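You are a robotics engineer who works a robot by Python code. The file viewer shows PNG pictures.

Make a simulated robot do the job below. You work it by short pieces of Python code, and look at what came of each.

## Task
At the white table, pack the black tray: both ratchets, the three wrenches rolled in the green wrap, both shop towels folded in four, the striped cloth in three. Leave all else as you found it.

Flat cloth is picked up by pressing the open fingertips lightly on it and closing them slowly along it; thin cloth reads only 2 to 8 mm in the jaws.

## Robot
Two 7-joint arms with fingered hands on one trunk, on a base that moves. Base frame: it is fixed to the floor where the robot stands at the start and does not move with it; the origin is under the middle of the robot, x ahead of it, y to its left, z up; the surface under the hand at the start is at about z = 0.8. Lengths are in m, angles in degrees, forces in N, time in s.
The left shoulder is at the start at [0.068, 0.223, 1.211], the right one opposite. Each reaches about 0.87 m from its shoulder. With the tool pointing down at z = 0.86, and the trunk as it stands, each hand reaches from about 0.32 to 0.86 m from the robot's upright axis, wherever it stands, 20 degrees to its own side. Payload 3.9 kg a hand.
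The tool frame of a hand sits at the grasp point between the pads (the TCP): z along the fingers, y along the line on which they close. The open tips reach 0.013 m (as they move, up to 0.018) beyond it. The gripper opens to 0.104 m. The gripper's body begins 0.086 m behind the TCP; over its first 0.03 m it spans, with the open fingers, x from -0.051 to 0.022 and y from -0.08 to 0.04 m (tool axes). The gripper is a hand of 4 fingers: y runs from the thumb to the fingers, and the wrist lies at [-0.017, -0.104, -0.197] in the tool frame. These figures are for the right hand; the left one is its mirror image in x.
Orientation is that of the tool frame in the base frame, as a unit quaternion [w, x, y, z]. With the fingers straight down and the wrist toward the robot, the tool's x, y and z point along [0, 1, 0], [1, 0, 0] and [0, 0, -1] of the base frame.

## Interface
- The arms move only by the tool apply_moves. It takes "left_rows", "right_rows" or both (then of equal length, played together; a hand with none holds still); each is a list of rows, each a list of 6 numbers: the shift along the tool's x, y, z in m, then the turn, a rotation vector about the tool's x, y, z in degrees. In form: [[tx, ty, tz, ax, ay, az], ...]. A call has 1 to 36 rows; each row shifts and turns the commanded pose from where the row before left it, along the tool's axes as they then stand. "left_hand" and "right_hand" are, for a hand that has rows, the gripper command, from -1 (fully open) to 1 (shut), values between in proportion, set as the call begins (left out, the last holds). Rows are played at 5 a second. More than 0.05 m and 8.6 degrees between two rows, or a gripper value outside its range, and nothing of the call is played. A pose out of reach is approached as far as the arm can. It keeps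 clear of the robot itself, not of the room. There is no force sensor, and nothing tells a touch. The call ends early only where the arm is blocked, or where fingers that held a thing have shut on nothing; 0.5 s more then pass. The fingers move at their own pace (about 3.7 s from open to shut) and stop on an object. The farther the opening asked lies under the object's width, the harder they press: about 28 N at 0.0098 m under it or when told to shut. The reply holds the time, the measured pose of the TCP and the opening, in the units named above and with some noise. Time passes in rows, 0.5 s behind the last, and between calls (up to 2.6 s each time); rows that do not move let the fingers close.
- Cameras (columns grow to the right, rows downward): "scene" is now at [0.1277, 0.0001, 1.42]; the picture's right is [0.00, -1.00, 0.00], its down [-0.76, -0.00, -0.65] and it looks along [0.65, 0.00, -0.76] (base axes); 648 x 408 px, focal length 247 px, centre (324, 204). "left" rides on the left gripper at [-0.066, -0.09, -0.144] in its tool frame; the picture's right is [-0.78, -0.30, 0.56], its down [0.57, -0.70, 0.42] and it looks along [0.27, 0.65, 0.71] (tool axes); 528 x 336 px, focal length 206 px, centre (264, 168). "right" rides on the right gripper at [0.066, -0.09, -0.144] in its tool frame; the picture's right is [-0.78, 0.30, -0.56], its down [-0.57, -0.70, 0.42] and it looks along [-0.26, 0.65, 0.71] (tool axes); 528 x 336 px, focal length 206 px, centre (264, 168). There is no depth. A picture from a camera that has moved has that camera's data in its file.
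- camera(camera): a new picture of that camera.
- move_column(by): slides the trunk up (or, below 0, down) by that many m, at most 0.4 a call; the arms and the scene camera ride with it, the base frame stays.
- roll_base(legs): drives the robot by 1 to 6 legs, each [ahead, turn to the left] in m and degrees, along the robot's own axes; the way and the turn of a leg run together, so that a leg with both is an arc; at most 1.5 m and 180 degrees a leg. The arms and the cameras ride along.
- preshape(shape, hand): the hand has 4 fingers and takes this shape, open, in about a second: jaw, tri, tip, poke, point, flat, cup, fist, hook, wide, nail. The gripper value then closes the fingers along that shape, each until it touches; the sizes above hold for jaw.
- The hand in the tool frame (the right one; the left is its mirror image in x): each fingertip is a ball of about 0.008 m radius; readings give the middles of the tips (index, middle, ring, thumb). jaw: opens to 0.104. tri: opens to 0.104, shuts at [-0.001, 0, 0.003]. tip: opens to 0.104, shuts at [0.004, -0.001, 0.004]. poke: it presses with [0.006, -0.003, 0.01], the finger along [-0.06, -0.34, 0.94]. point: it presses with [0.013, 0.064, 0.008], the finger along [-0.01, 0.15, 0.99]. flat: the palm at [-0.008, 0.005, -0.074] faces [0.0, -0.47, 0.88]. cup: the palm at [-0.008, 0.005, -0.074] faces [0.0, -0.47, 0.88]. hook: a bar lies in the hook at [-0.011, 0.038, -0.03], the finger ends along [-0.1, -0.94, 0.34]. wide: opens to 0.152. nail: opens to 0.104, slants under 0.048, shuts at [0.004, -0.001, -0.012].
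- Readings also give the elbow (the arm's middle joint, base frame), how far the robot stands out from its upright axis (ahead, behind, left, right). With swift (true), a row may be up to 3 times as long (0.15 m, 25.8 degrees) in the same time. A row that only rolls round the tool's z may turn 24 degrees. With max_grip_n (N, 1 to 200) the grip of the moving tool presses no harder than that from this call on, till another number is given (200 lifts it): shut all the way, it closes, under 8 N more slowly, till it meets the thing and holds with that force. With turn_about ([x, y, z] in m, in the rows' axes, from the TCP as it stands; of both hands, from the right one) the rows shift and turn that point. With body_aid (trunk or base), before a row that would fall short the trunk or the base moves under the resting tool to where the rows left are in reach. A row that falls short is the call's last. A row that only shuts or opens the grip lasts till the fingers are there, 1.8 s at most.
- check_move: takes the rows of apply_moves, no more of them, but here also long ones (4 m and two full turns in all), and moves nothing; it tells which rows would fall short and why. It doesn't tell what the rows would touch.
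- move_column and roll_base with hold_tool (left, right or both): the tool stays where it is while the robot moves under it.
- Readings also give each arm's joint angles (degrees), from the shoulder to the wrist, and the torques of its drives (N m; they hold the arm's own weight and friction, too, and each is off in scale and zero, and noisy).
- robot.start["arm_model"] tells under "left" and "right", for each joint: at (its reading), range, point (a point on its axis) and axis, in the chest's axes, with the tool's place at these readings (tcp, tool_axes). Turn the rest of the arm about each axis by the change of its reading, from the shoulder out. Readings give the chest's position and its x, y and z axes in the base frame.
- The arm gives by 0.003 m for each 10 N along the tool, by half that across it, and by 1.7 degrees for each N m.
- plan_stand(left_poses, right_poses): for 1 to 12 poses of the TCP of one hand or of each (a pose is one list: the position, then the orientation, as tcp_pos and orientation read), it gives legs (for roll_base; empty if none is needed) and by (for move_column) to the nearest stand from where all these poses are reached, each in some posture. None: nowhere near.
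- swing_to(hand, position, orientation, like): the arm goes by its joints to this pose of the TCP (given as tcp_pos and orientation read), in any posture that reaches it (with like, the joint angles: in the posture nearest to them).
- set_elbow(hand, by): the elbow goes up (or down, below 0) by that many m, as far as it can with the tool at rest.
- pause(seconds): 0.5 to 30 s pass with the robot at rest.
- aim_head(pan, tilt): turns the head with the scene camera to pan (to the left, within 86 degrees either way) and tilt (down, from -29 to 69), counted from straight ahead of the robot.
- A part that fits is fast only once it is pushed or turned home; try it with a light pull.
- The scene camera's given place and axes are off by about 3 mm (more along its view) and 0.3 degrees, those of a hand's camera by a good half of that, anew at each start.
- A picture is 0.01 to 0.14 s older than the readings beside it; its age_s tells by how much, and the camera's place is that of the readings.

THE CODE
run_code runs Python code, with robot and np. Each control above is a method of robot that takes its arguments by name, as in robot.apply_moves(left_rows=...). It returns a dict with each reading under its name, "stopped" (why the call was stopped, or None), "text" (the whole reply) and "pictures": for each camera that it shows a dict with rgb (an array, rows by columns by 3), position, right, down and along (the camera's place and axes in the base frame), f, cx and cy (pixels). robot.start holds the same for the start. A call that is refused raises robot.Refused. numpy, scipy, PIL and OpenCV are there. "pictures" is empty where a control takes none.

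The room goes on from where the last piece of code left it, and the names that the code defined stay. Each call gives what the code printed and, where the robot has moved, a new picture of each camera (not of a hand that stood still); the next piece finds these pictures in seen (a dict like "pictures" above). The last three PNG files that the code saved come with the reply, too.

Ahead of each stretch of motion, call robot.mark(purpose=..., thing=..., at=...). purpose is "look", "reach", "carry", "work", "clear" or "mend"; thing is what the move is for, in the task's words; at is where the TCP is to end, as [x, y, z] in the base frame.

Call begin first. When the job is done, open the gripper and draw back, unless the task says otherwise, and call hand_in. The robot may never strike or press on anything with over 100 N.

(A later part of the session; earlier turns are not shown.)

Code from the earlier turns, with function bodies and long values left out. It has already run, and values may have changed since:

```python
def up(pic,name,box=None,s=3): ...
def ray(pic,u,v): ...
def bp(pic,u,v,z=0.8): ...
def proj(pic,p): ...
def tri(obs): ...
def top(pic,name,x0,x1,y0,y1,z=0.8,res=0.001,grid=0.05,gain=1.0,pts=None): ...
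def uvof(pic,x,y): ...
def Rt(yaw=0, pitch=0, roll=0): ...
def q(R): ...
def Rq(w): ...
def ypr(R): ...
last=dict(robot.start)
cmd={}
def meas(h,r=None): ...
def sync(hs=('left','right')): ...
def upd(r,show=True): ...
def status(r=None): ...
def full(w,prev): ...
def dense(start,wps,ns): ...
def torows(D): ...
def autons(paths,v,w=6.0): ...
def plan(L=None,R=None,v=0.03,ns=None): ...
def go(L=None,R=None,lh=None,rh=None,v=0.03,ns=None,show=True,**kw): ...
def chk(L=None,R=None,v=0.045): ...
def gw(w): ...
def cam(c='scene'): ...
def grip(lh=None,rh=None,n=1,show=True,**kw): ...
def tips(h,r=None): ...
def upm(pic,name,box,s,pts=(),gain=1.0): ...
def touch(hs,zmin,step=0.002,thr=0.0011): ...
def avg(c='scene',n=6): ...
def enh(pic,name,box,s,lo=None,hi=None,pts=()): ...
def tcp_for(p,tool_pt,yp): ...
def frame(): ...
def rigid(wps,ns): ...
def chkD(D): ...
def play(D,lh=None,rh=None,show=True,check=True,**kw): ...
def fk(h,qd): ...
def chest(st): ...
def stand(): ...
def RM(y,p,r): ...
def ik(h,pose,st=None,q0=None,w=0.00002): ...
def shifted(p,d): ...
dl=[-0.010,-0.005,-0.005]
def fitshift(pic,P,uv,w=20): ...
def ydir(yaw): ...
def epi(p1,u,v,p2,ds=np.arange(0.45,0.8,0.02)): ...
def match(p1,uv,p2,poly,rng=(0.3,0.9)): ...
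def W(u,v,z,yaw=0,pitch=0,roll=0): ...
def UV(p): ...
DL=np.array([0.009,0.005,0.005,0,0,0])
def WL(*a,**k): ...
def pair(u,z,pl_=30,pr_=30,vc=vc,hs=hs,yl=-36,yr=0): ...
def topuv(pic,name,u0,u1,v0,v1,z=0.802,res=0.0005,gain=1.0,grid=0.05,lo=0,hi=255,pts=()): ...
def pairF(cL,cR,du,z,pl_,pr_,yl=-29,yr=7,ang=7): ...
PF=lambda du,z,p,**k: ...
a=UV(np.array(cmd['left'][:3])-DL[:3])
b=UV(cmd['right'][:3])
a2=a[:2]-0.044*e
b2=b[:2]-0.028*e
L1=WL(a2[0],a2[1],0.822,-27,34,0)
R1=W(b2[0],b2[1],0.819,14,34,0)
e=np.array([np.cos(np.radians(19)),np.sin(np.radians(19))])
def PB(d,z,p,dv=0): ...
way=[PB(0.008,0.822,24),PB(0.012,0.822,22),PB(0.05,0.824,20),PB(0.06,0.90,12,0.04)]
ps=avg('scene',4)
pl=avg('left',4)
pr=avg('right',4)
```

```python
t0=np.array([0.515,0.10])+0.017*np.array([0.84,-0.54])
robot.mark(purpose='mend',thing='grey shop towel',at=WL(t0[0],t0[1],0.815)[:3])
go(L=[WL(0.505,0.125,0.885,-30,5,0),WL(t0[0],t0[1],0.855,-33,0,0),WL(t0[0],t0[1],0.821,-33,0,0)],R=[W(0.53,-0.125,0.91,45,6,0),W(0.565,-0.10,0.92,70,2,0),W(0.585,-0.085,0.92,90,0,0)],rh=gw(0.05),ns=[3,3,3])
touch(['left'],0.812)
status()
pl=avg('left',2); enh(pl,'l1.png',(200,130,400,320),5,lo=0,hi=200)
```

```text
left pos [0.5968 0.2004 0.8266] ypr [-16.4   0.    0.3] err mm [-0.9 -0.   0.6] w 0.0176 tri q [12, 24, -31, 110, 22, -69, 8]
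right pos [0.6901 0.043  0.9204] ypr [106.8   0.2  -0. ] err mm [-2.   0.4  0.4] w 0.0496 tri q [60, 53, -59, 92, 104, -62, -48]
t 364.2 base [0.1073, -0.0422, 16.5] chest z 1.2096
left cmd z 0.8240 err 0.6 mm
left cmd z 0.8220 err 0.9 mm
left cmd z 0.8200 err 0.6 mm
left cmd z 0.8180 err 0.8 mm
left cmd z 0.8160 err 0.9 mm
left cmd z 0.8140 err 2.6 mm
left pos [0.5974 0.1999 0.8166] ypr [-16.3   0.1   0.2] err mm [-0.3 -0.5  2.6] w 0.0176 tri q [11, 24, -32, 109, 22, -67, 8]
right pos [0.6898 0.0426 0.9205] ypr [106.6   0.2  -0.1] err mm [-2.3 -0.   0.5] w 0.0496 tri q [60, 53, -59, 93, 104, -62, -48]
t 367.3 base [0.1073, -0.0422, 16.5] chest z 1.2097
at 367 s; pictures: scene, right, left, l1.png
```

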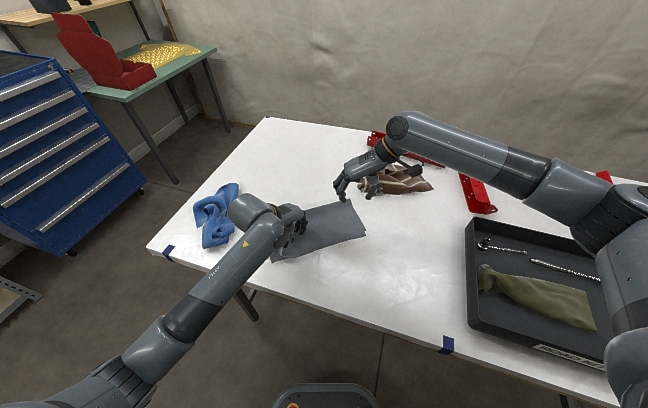

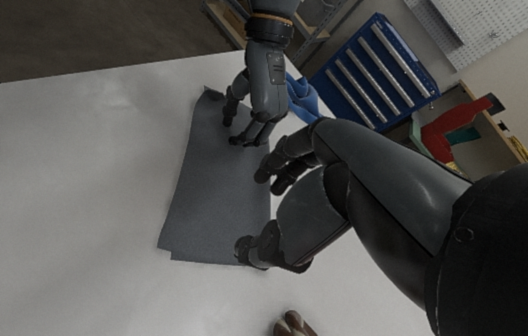

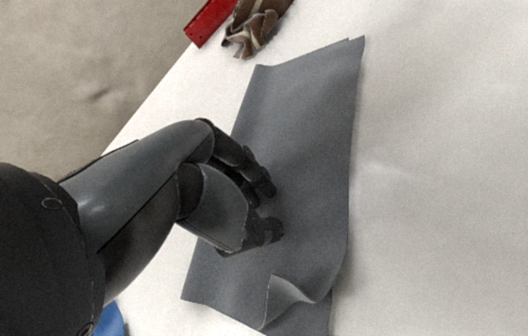

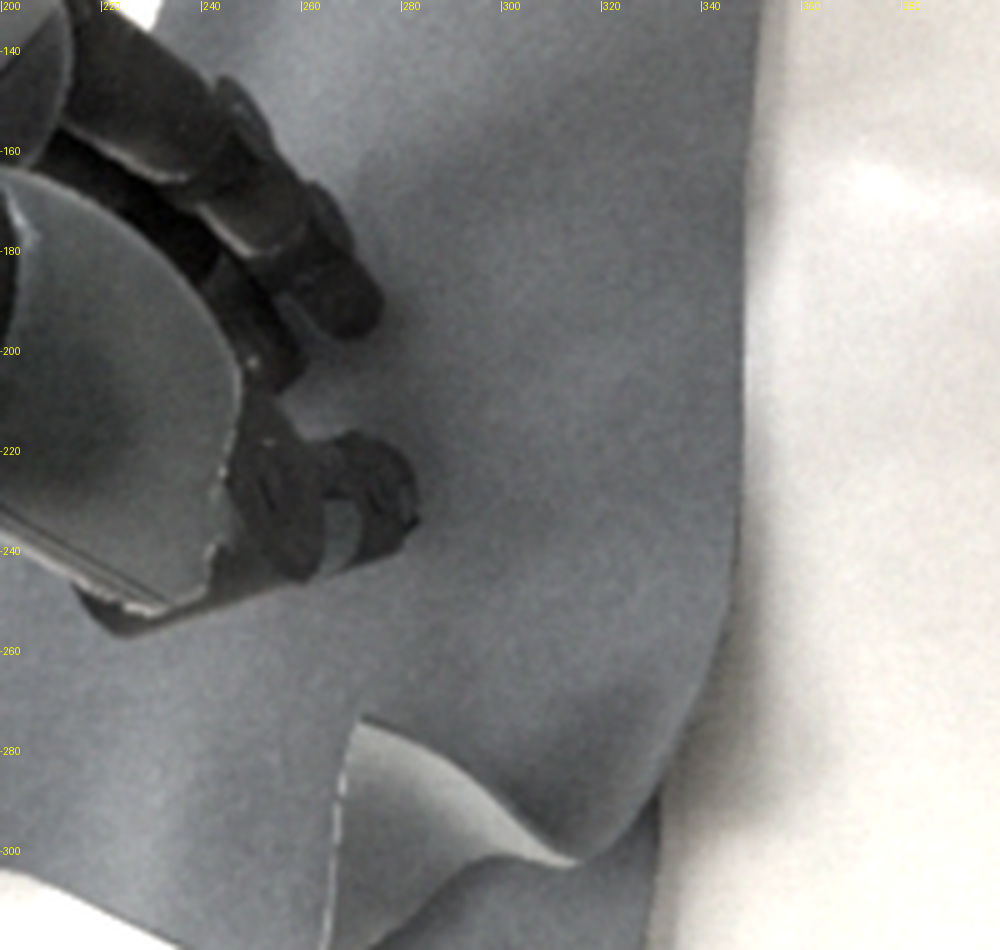

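```python
t1=t0+0.041*np.array([-0.84,0.54])
robot.mark(purpose='mend',thing='grey shop towel',at=WL(t1[0],t1[1],0.81)[:3])
go(L=[WL(t1[0],t1[1],0.8105,-33,0,0)],lh=gw(0.10),ns=[15])
print(last['left_fingertips'])
pl=avg('left',2); enh(pl,'l1.png',(200,130,400,336),5,lo=0,hi=200)
pr=avg('right',2); enh(pr,'r1.png',(150,40,300,190),6,lo=0,hi=160)
```

```text
left pos [0.5579 0.2113 0.8168] ypr [-16.4   0.1   0.2] err mm [-0.5 -0.6  1.3] w 0.1002 tri q [4, 27, -30, 117, 22, -68, 7]
right pos [0.69   0.0426 0.9204] ypr [106.6   0.2  -0.1] err mm [-2.1 -0.   0.4] w 0.0496 tri q [60, 53, -59, 93, 104, -62, -48]
t 370.7 base [0.1073, -0.0422, 16.5] chest z 1.2093
[[-0.0121, 0.0575, 0.0026], [0.0114, 0.0574, 0.0054], [0.03, -0.007, -0.0541], [0.0003, -0.0596, 0.0019]]
at 371 s; pictures: scene, left, l1.png, r1.png
```

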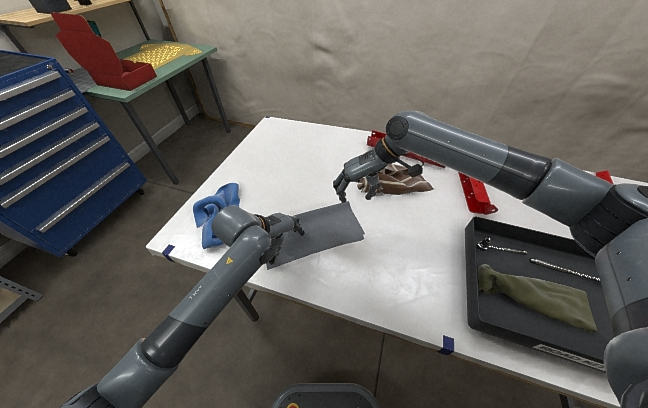

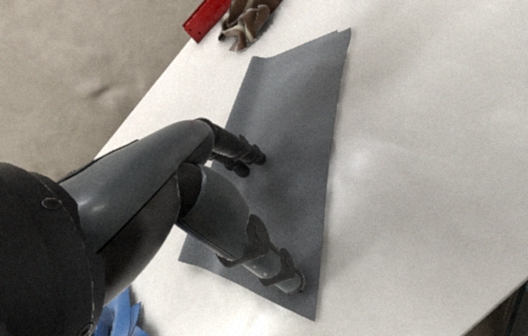

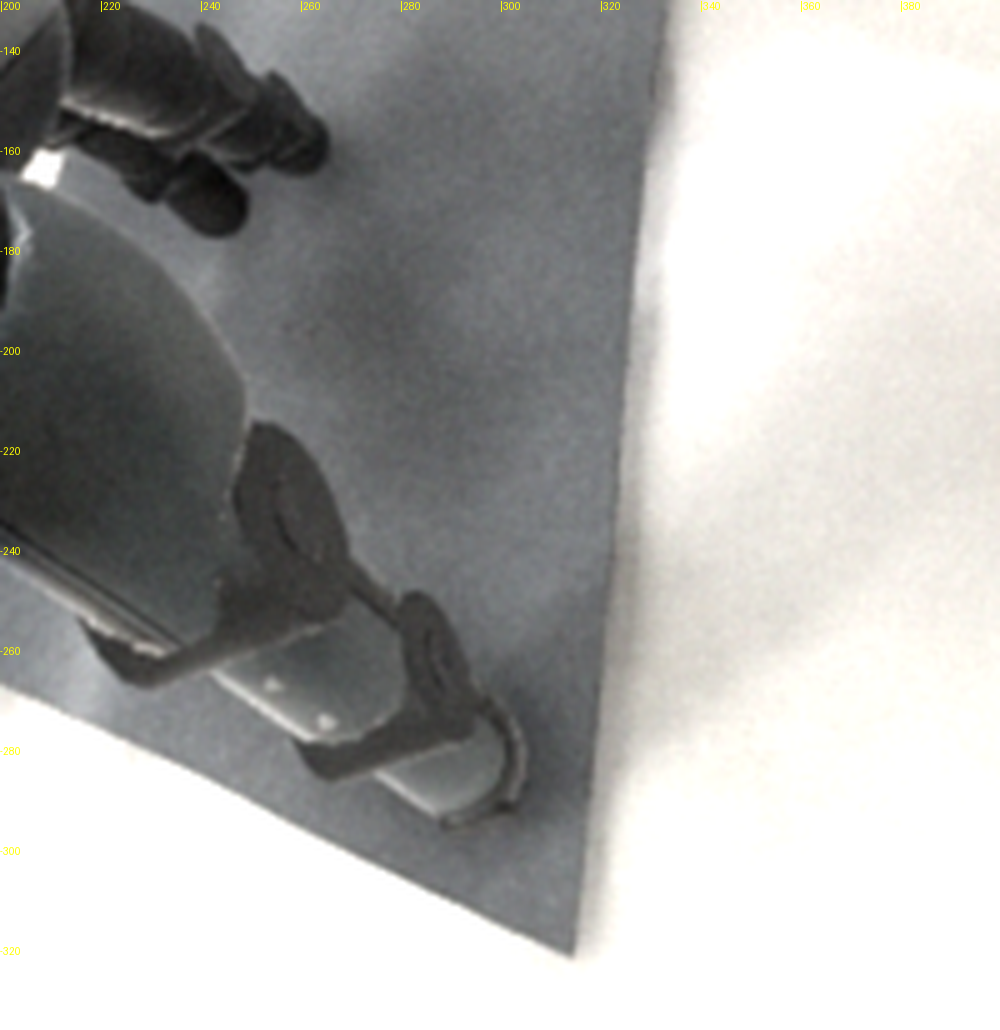

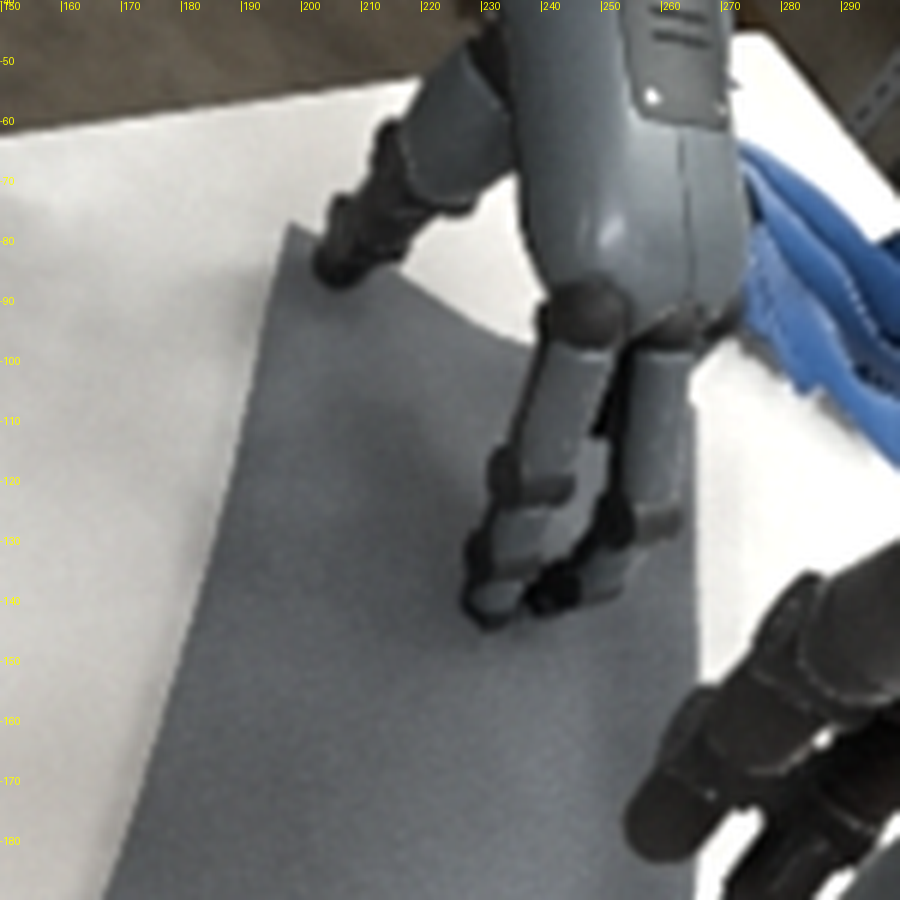

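```python
robot.mark(purpose='clear',thing='grey shop towel',at=[0.55,0.40,0.94])
c=cmd['left']
go(L=[[c[0],c[1]+0.005,0.85,-16,0,0],[0.555,0.29,0.92,-8,0,0],[0.55,0.40,0.94,0,0,0]],lh=gw(0.04),ns=[2,3,3])
ps=avg('scene',6); pl=avg('left',4); pr=avg('right',4)
topuv(ps,'t.png',0.38,0.74,-0.2,0.26,hi=200)
topuv(pr,'t2.png',0.38,0.74,-0.2,0.26,hi=170)
```

```text
left pos [0.549  0.3997 0.9405] ypr [-0.2  0.1  0.1] err mm [-1.  -0.3  0.5] w 0.0403 tri q [8, 36, -2, 120, 39, -83, 6]
right pos [0.6901 0.0425 0.9203] ypr [106.6   0.2  -0.1] err mm [-2.  -0.1  0.3] w 0.0496 tri q [60, 53, -59, 93, 104, -62, -48]
t 372.9 base [0.1073, -0.0422, 16.5] chest z 1.2093
at 373 s; pictures: scene, left, t.png, t2.png
```

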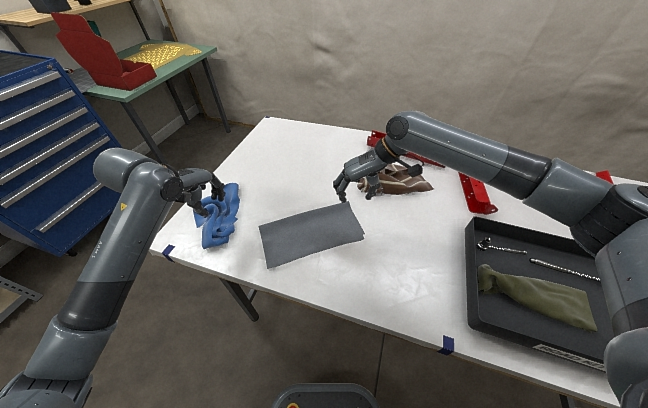

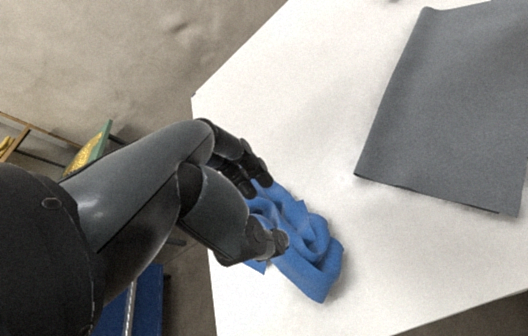

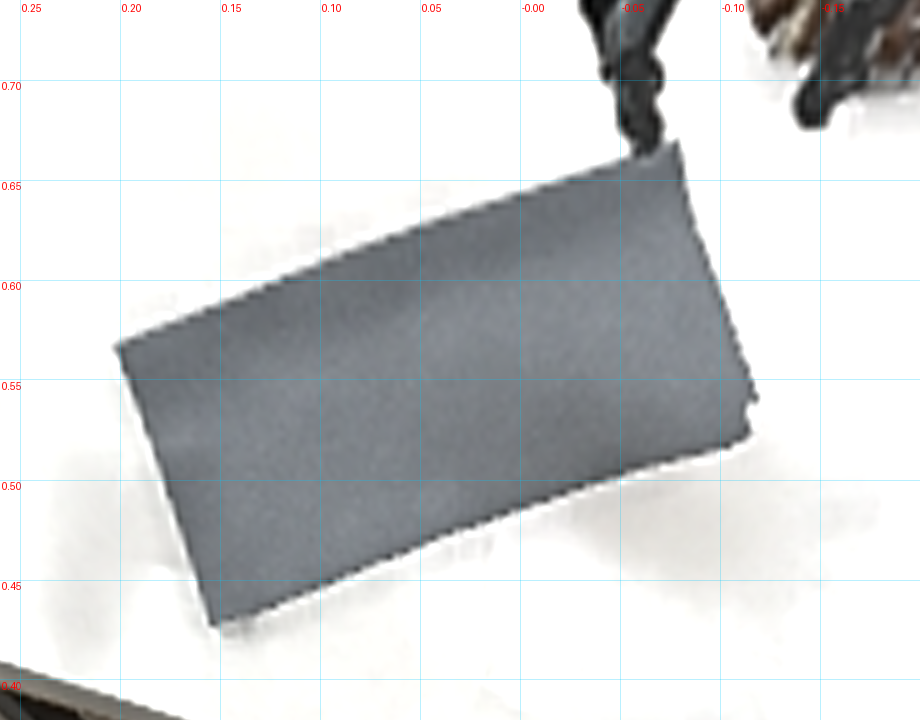

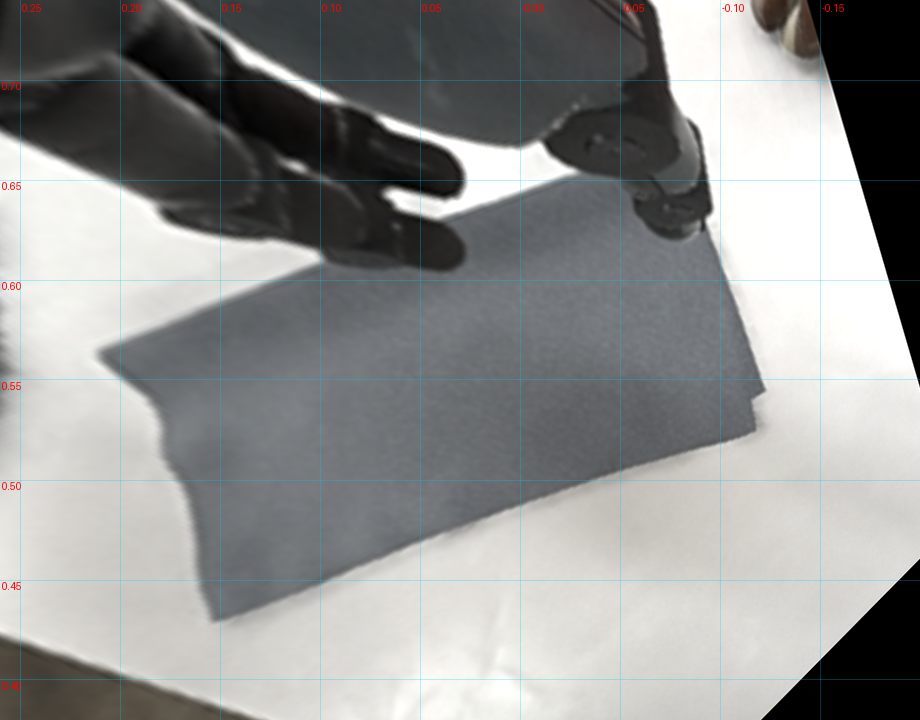

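```python
ec=np.array([np.cos(np.radians(19.8)),np.sin(np.radians(19.8))]); c0=np.array([0.545,0.039])+0.014*ec
g=W(c0[0],c0[1],0.818,109.8,0,0)
print(ik('right',g,q0=last['right_joint angles']))
robot.mark(purpose='reach',thing='grey shop towel',at=g[:3])
go(R=[W(c0[0]+0.006,c0[1]-0.025,0.875,105,0,0),W(c0[0],c0[1],0.84,109.8,0,0),g],ns=[4,2,2])
touch(['right'],0.806)
print(UV(last['right_tcp_pos']),c0,[UV(t) for t in tips('right')])
pr=avg('right',3); topuv(pr,'t2.png',0.38,0.74,-0.2,0.26,hi=170,pts=list(tips('right')))
```

```text
([62, 25, -66, 70, 101, -64, -66], 0.0, [0.52, -0.2, 1.1])
left pos [0.5493 0.3997 0.9402] ypr [-0.2  0.1  0.1] err mm [-0.7 -0.3  0.2] w 0.0403 tri q [8, 36, -2, 120, 39, -83, 6]
right pos [0.6281 0.1583 0.8181] ypr [126.4   0.3   0. ] err mm [-1.7 -0.2  0.1] w 0.0496 tri q [61, 26, -66, 71, 101, -64, -66]
t 374.9 base [0.1073, -0.0422, 16.5] chest z 1.2091
right cmd z 0.8160 err 0.1 mm
right cmd z 0.8140 err 0.1 mm
right cmd z 0.8120 err 0.5 mm
right cmd z 0.8100 err 0.5 mm
right cmd z 0.8080 err 2.2 mm
[0.5564 0.0445 0.8102] [0.5582 0.0437] [array([0.5354, 0.0721, 0.8065]), array([0.5555, 0.079 , 0.806 ]), array([0.5871, 0.0475, 0.8651]), array([0.5683, 0.012 , 0.8066])]
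at 377 s; pictures: scene, right, t2.png
```

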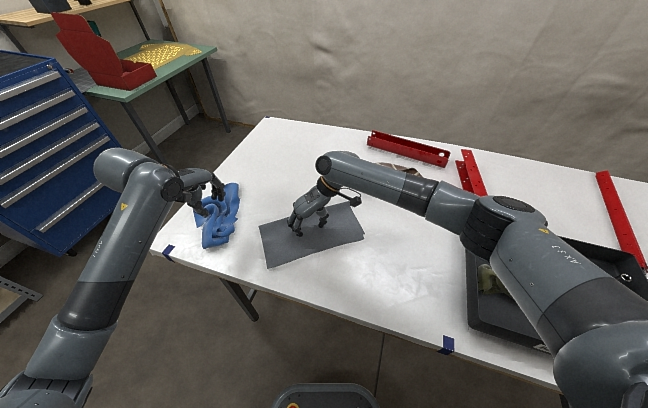

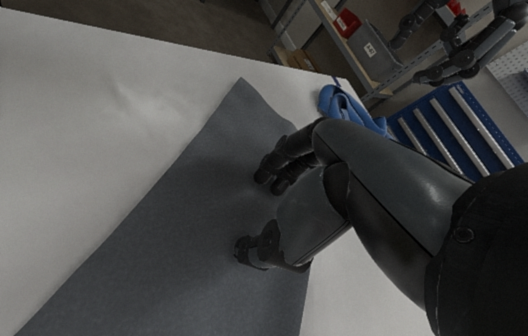

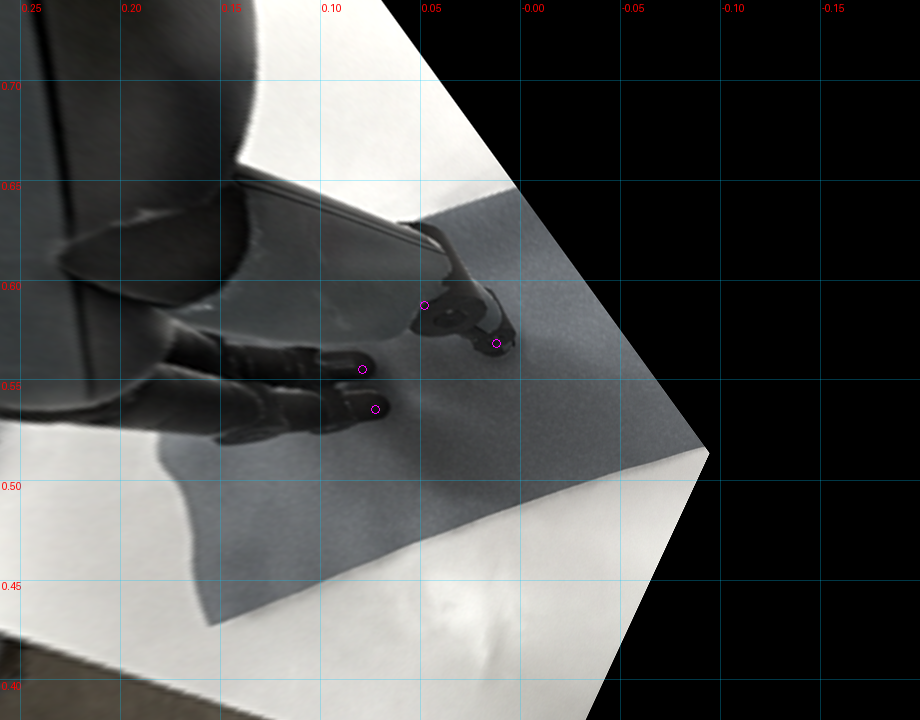

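```python
robot.mark(purpose='work',thing='grey shop towel',at=W(c0[0],c0[1],0.86)[:3])
go(R=[W(c0[0],c0[1],0.8075,109.8,0,0)],rh=1,ns=[12],max_grip_n=28)
print(last['right_fingertips'])
pr=avg('right',2); enh(pr,'r0.png',(60,60,360,336),3,lo=0,hi=130)
go(R=[W(c0[0],c0[1],0.86,109.8,0,0)],ns=[5])
print(last['right_fingertips'])
pr=avg('right',2); enh(pr,'r1.png',(60,60,360,336),3,lo=0,hi=130)
ps=avg('scene',4); enh(ps,'s1.png',(250,170,380,280),8,lo=10,hi=190)
```

```text
left pos [0.5483 0.3995 0.9408] ypr [-0.2  0.2  0.1] err mm [-1.7 -0.5  0.8] w 0.0403 tri q [8, 36, -2, 120, 39, -83, 6]
right pos [0.6276 0.1599 0.8122] ypr [126.3   0.   -0.3] err mm [-2.2  1.4  4.7] w 0.0 tri q [61, 25, -66, 70, 100, -64, -66]
t 382.4 base [0.1073, -0.0422, 16.5] chest z 1.2093
[[0.0071, 0.0027, 0.0028], [-0.0103, 0.0017, 0.0038], [-0.0301, -0.0038, -0.0657], [-0.0002, -0.0125, 0.0036]]
left pos [0.5491 0.3997 0.9403] ypr [-0.2  0.1  0.1] err mm [-0.9 -0.3  0.3] w 0.0403 tri q [8, 36, -2, 120, 39, -83, 6]
right pos [0.6277 0.1581 0.8606] ypr [126.2   0.1  -0.1] err mm [-2.1 -0.4  0.6] w 0.0 tri q [64, 30, -65, 77, 102, -66, -61]
t 383.8 base [0.1073, -0.0422, 16.5] chest z 1.2098
[[0.0071, 0.0027, 0.0028], [-0.0103, 0.0017, 0.0038], [-0.0301, -0.0038, -0.0657], [-0.0002, -0.0125, 0.0036]]
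at 384 s; pictures: scene, right, r0.png, r1.png, s1.png
```

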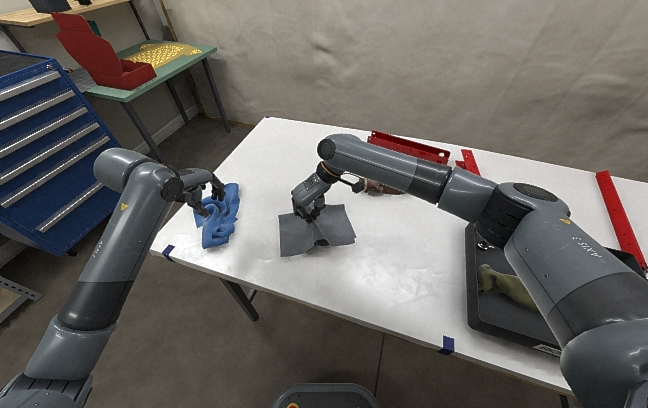

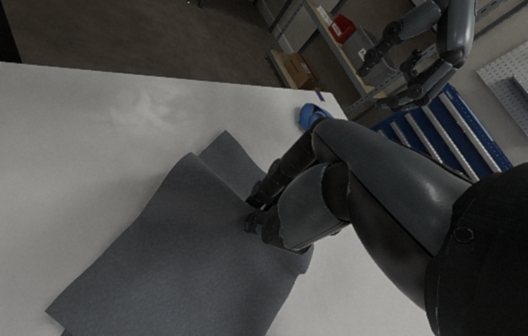

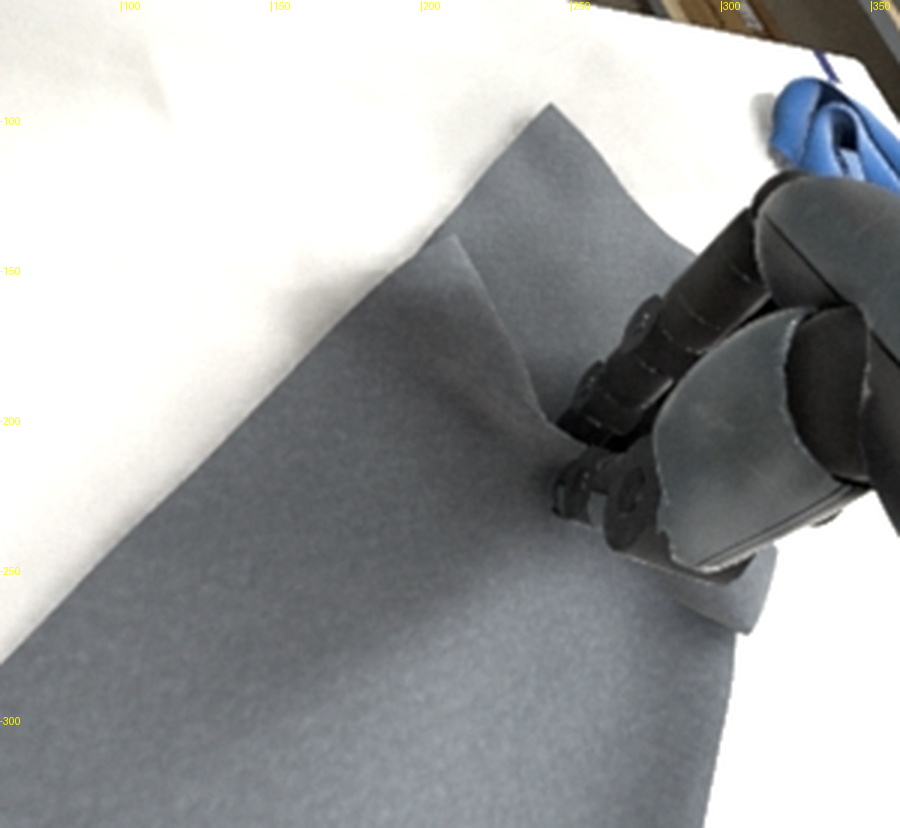

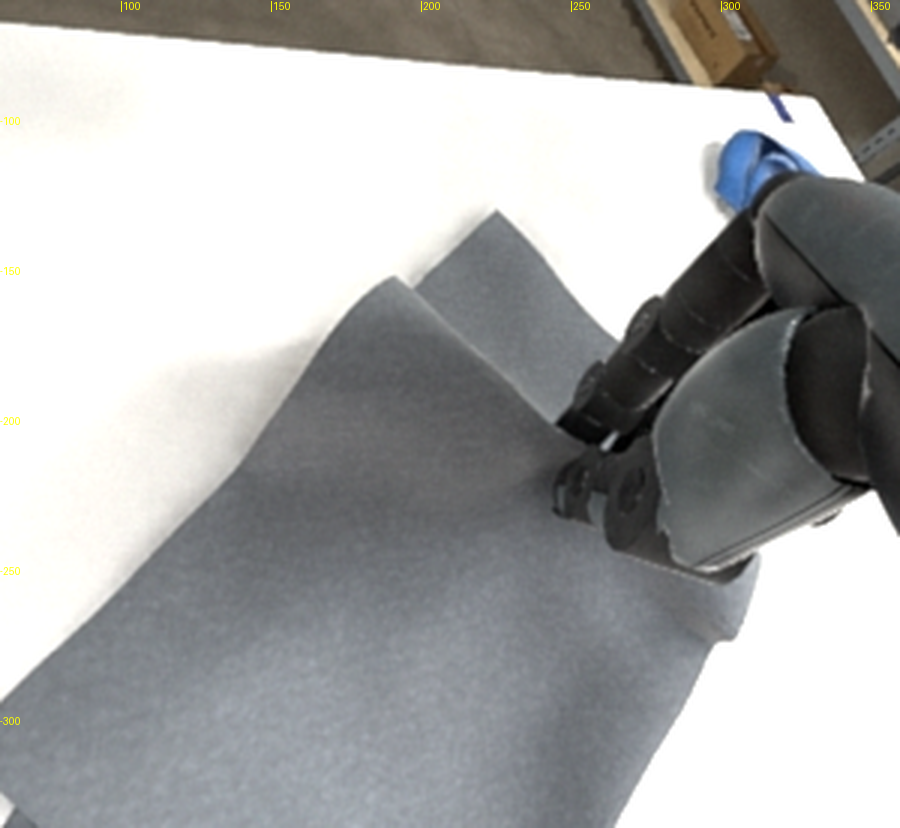

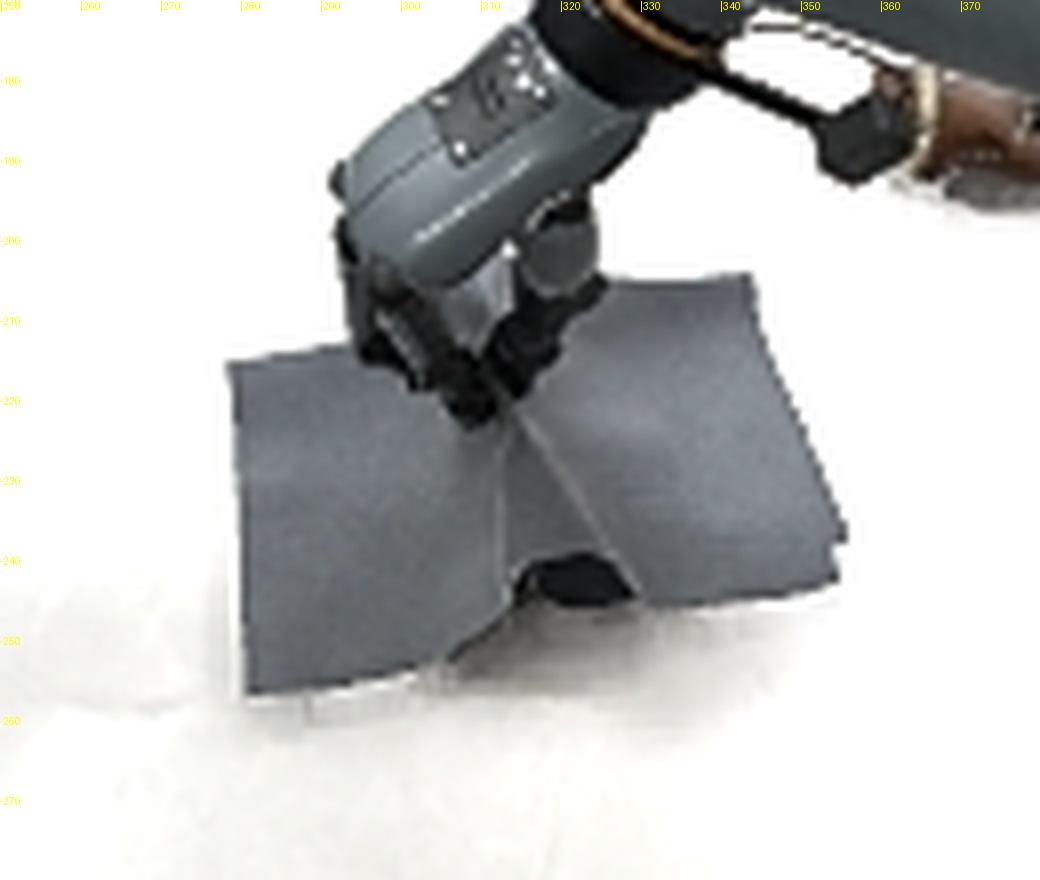

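```python
pl=avg('left',6); enh(pl,'l1.png',(380,0,528,190),6,lo=10,hi=200)
ps=avg('scene',12); enh(ps,'s1.png',(295,215,345,260),20,lo=0,hi=130)
```

```text
at 384 s; pictures: l1.png, s1.png
```

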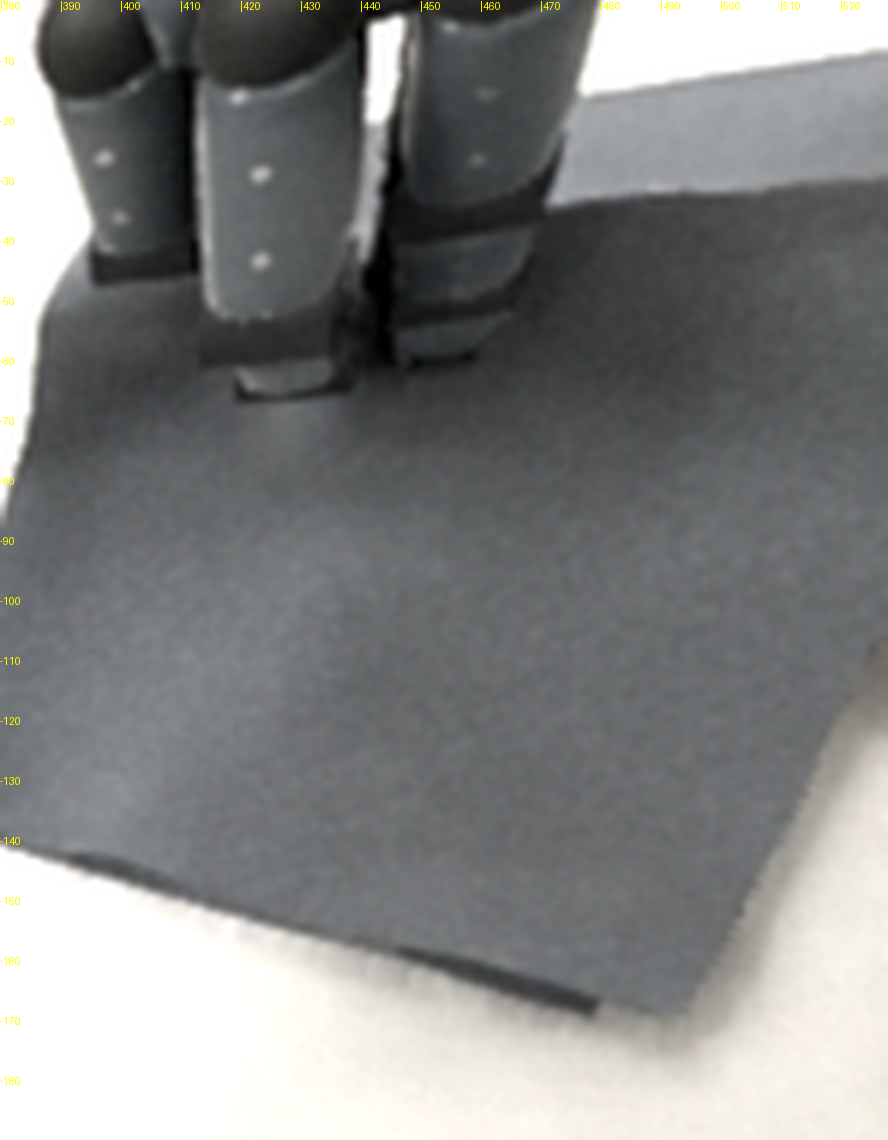

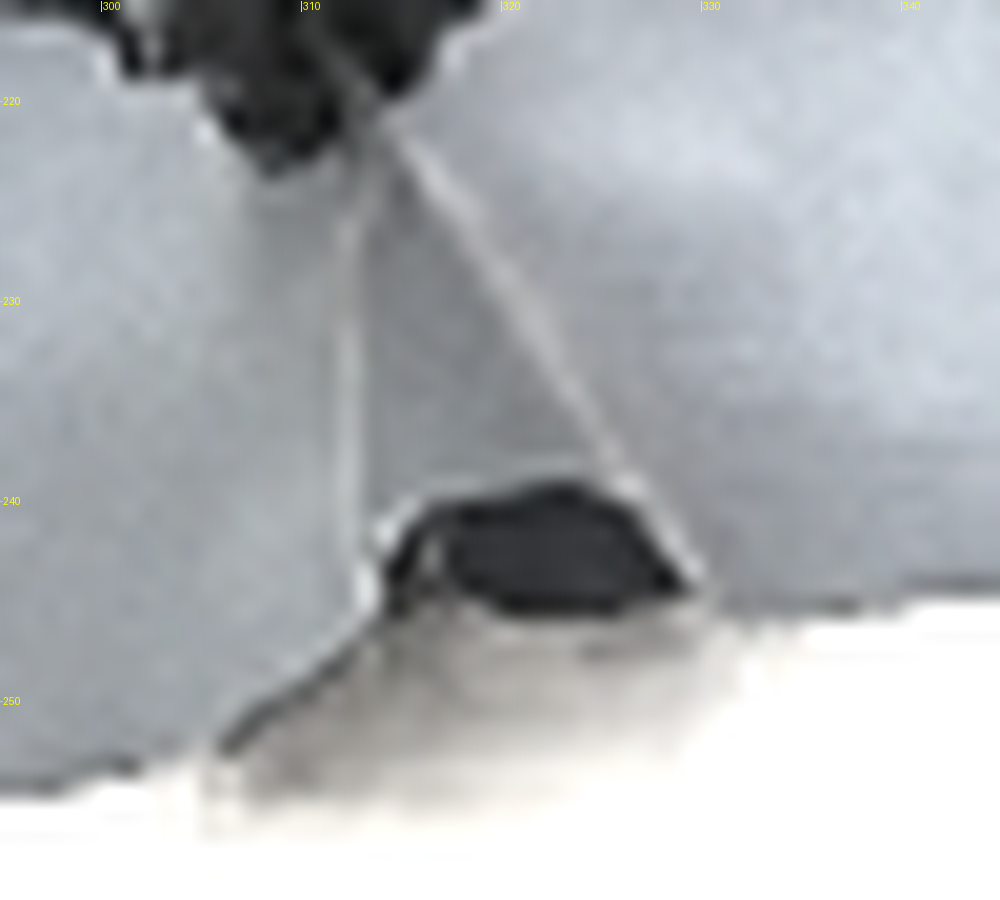

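```python
robot.mark(purpose='work',thing='grey shop towel',at=[0.62,0.10,0.99])
go(R=[W(c0[0],c0[1],0.93,109.8,0,0),[0.62,0.10,0.985,118,0,0]],ns=[4,4])
print(last['right_fingertips'])
pl=avg('left',4); enh(pl,'l1.png',(330,0,528,190),5,lo=10,hi=200)
ps=avg('scene',6); enh(ps,'s1.png',(280,150,390,270),8,lo=10,hi=190)
```

```text
left pos [0.5493 0.3996 0.9402] ypr [-0.2  0.1  0.1] err mm [-0.7 -0.4  0.2] w 0.0403 tri q [8, 36, -2, 120, 39, -82, 6]
right pos [0.618  0.0997 0.9847] ypr [118.4   0.1   0.1] err mm [-2.  -0.3 -0.3] w 0.0 tri q [67, 50, -59, 101, 106, -67, -43]
t 386.1 base [0.1073, -0.0422, 16.5] chest z 1.2104
[[0.0071, 0.0027, 0.0028], [-0.0103, 0.0017, 0.0038], [-0.0301, -0.0038, -0.0657], [-0.0002, -0.0125, 0.0036]]
at 387 s; pictures: scene, right, l1.png, s1.png
```

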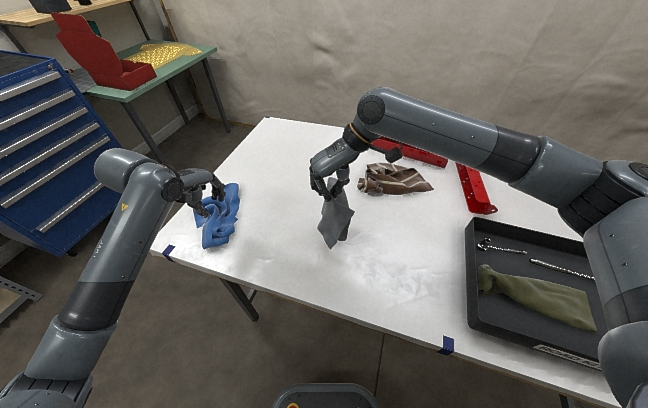

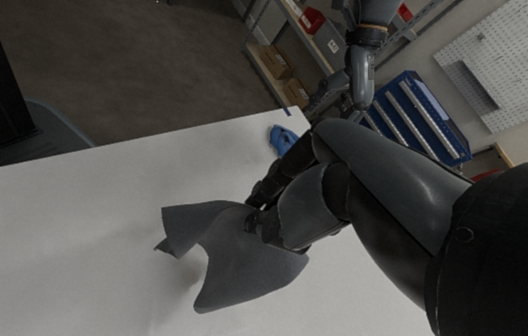

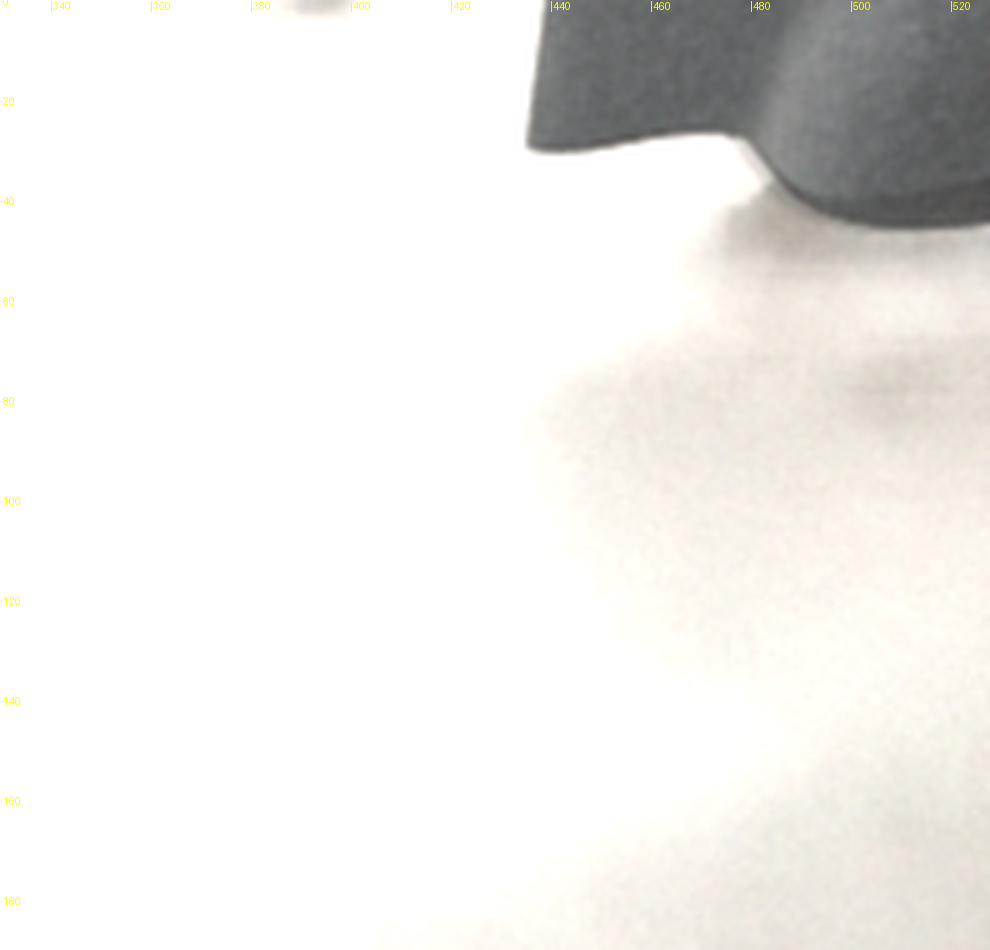

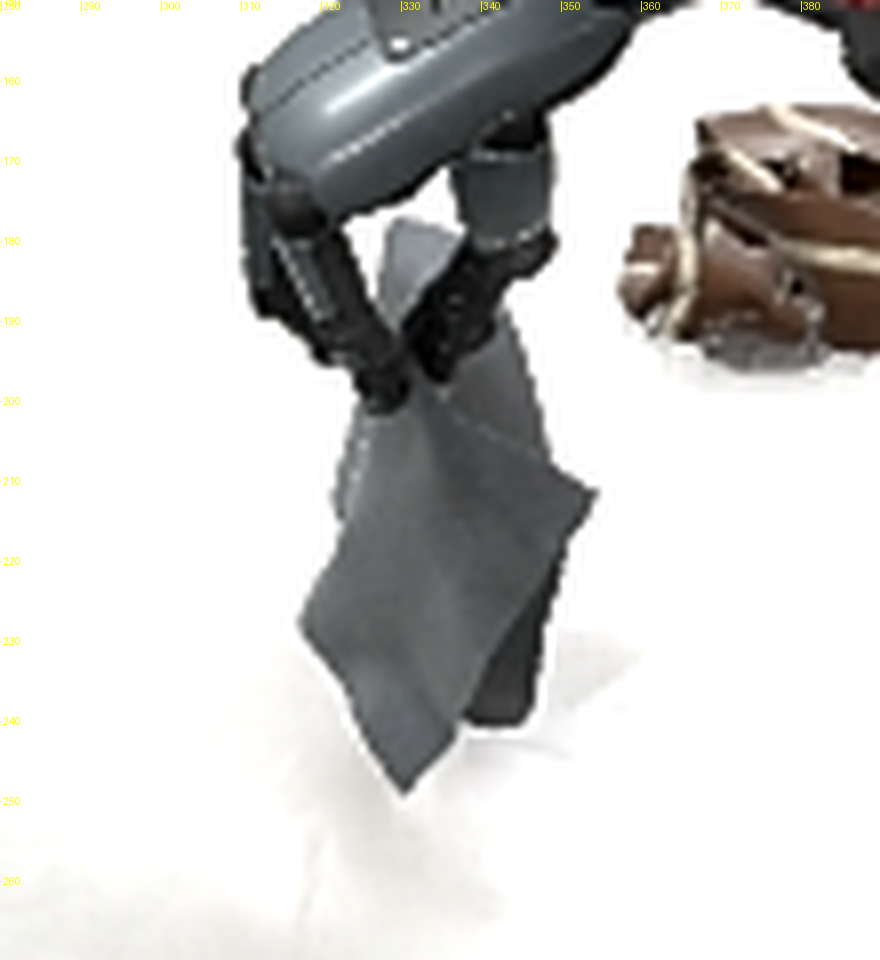

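```python
way=[W(0.62,0.0,0.985,50,0,0),W(0.68,0.0,0.965,0,0,0),W(0.645,0.0,0.915,0,5,0),W(0.57,0.0,0.86,0,15,0),W(0.50,0.0,0.83,0,25,0)]
print(chk(R=way))
robot.mark(purpose='mend',thing='grey shop towel',at=way[-1][:3])
go(R=way[:2],ns=[5,5],show=False)
pl=avg('left',3); enh(pl,'l0.png',(280,0,480,150),5,lo=10,hi=200)
go(R=way[2:],ns=[3,4,4])
pl=avg('left',4); enh(pl,'l1.png',(330,0,528,150),5,lo=10,hi=200)
pr=avg('right',4); enh(pr,'r1.png',(100,80,360,300),4,lo=0,hi=150)
```

```text
every row is in reach
right fingertips at the last pose, as now bent (base frame): [[0.588, 0.108, 0.828], [0.592, 0.09, 0.827], [0.564, 0.062, 0.887], [0.575, 0.097, 0.822]]
None
left pos [0.5492 0.3996 0.9403] ypr [-0.2  0.1  0.1] err mm [-0.8 -0.4  0.3] w 0.0403 tri q [8, 36, -2, 120, 38, -82, 6]
right pos [0.5845 0.1001 0.8308] ypr [16.7 25.2  0. ] err mm [-1.9  0.1  0.8] w 0.0 tri q [47, 38, -95, 111, -19, -83, 110]
t 395.3 base [0.1073, -0.0422, 16.5] chest z 1.2104
at 395 s; pictures: scene, right, l0.png, l1.png, r1.png
```

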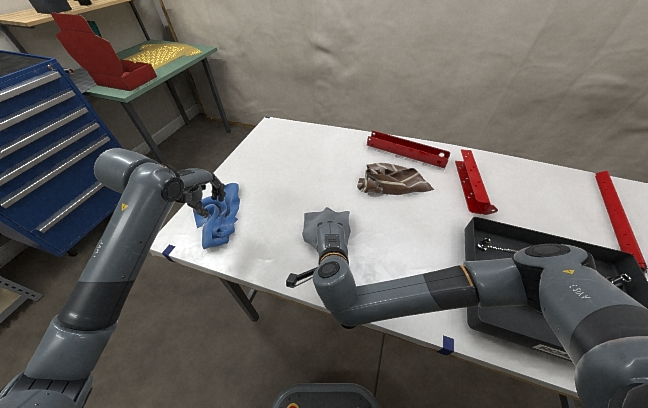

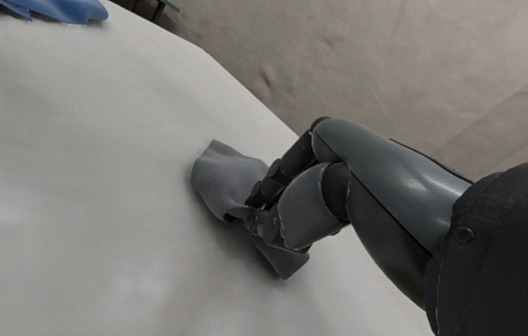

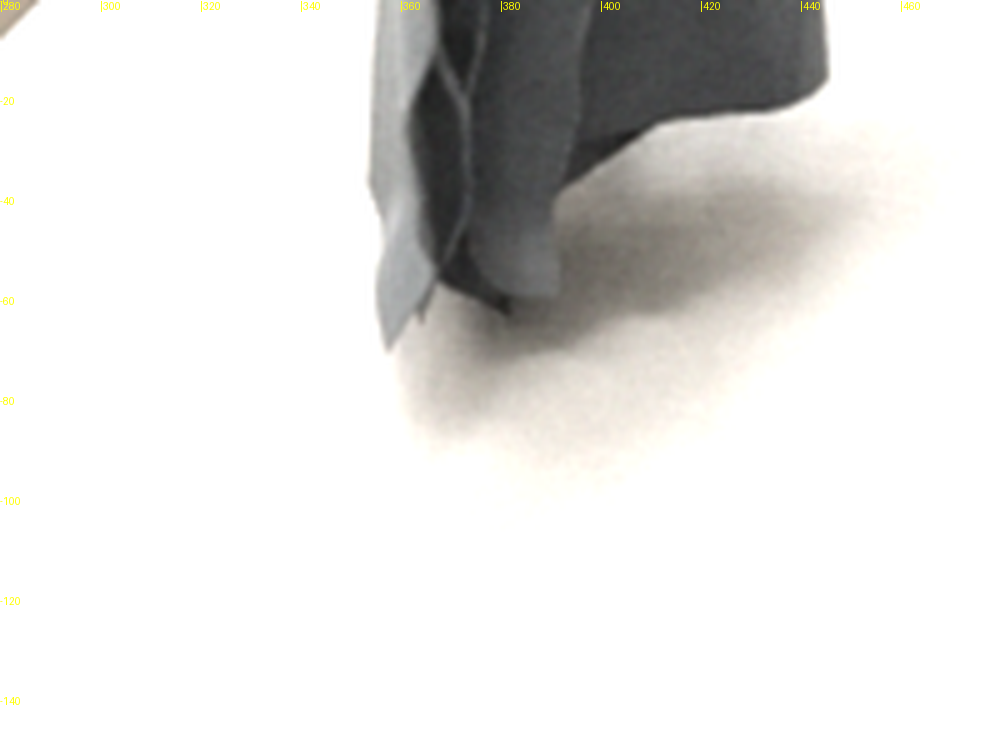

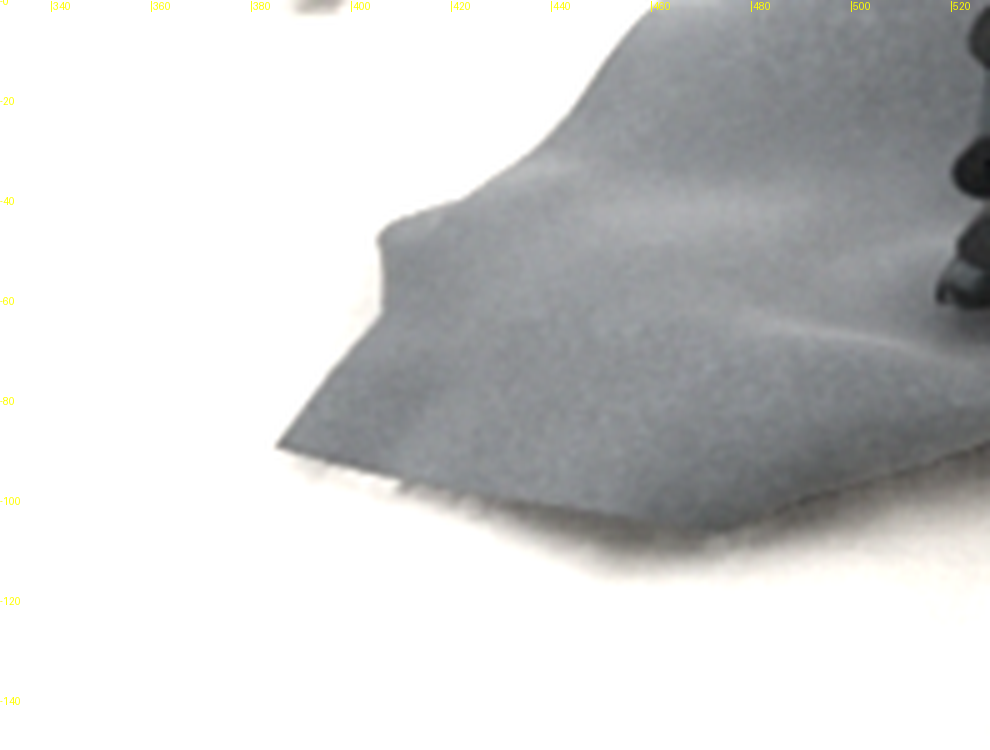

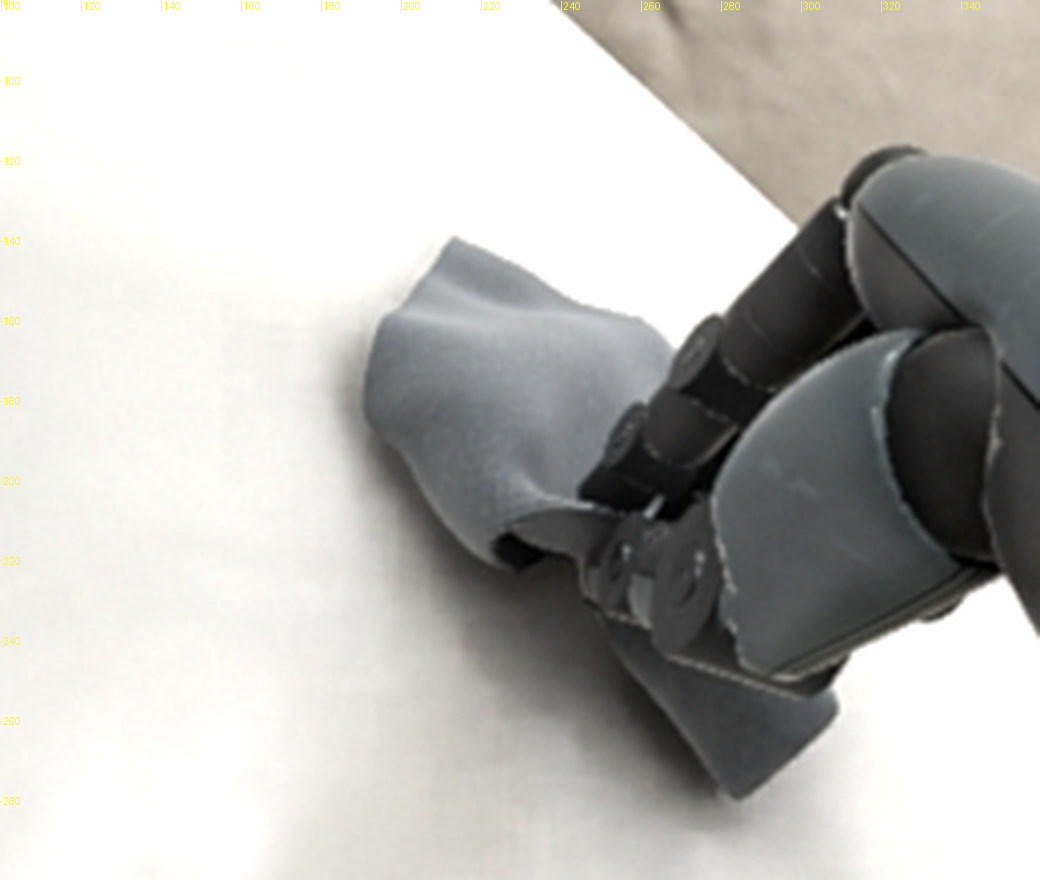

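```python
ps=avg('scene',10); pl=avg('left',8)
topuv(ps,'t.png',0.46,0.72,-0.14,0.12,hi=190,res=0.0003,grid=0.02)
topuv(shifted(pl,dl),'t2.png',0.46,0.72,-0.14,0.12,hi=200,res=0.0003,grid=0.02,z=0.806)
topuv(pr,'t3.png',0.46,0.72,-0.14,0.12,hi=170,res=0.0003,grid=0.02,z=0.806)
```

```text
at 395 s; pictures: t.png, t2.png, t3.png
```

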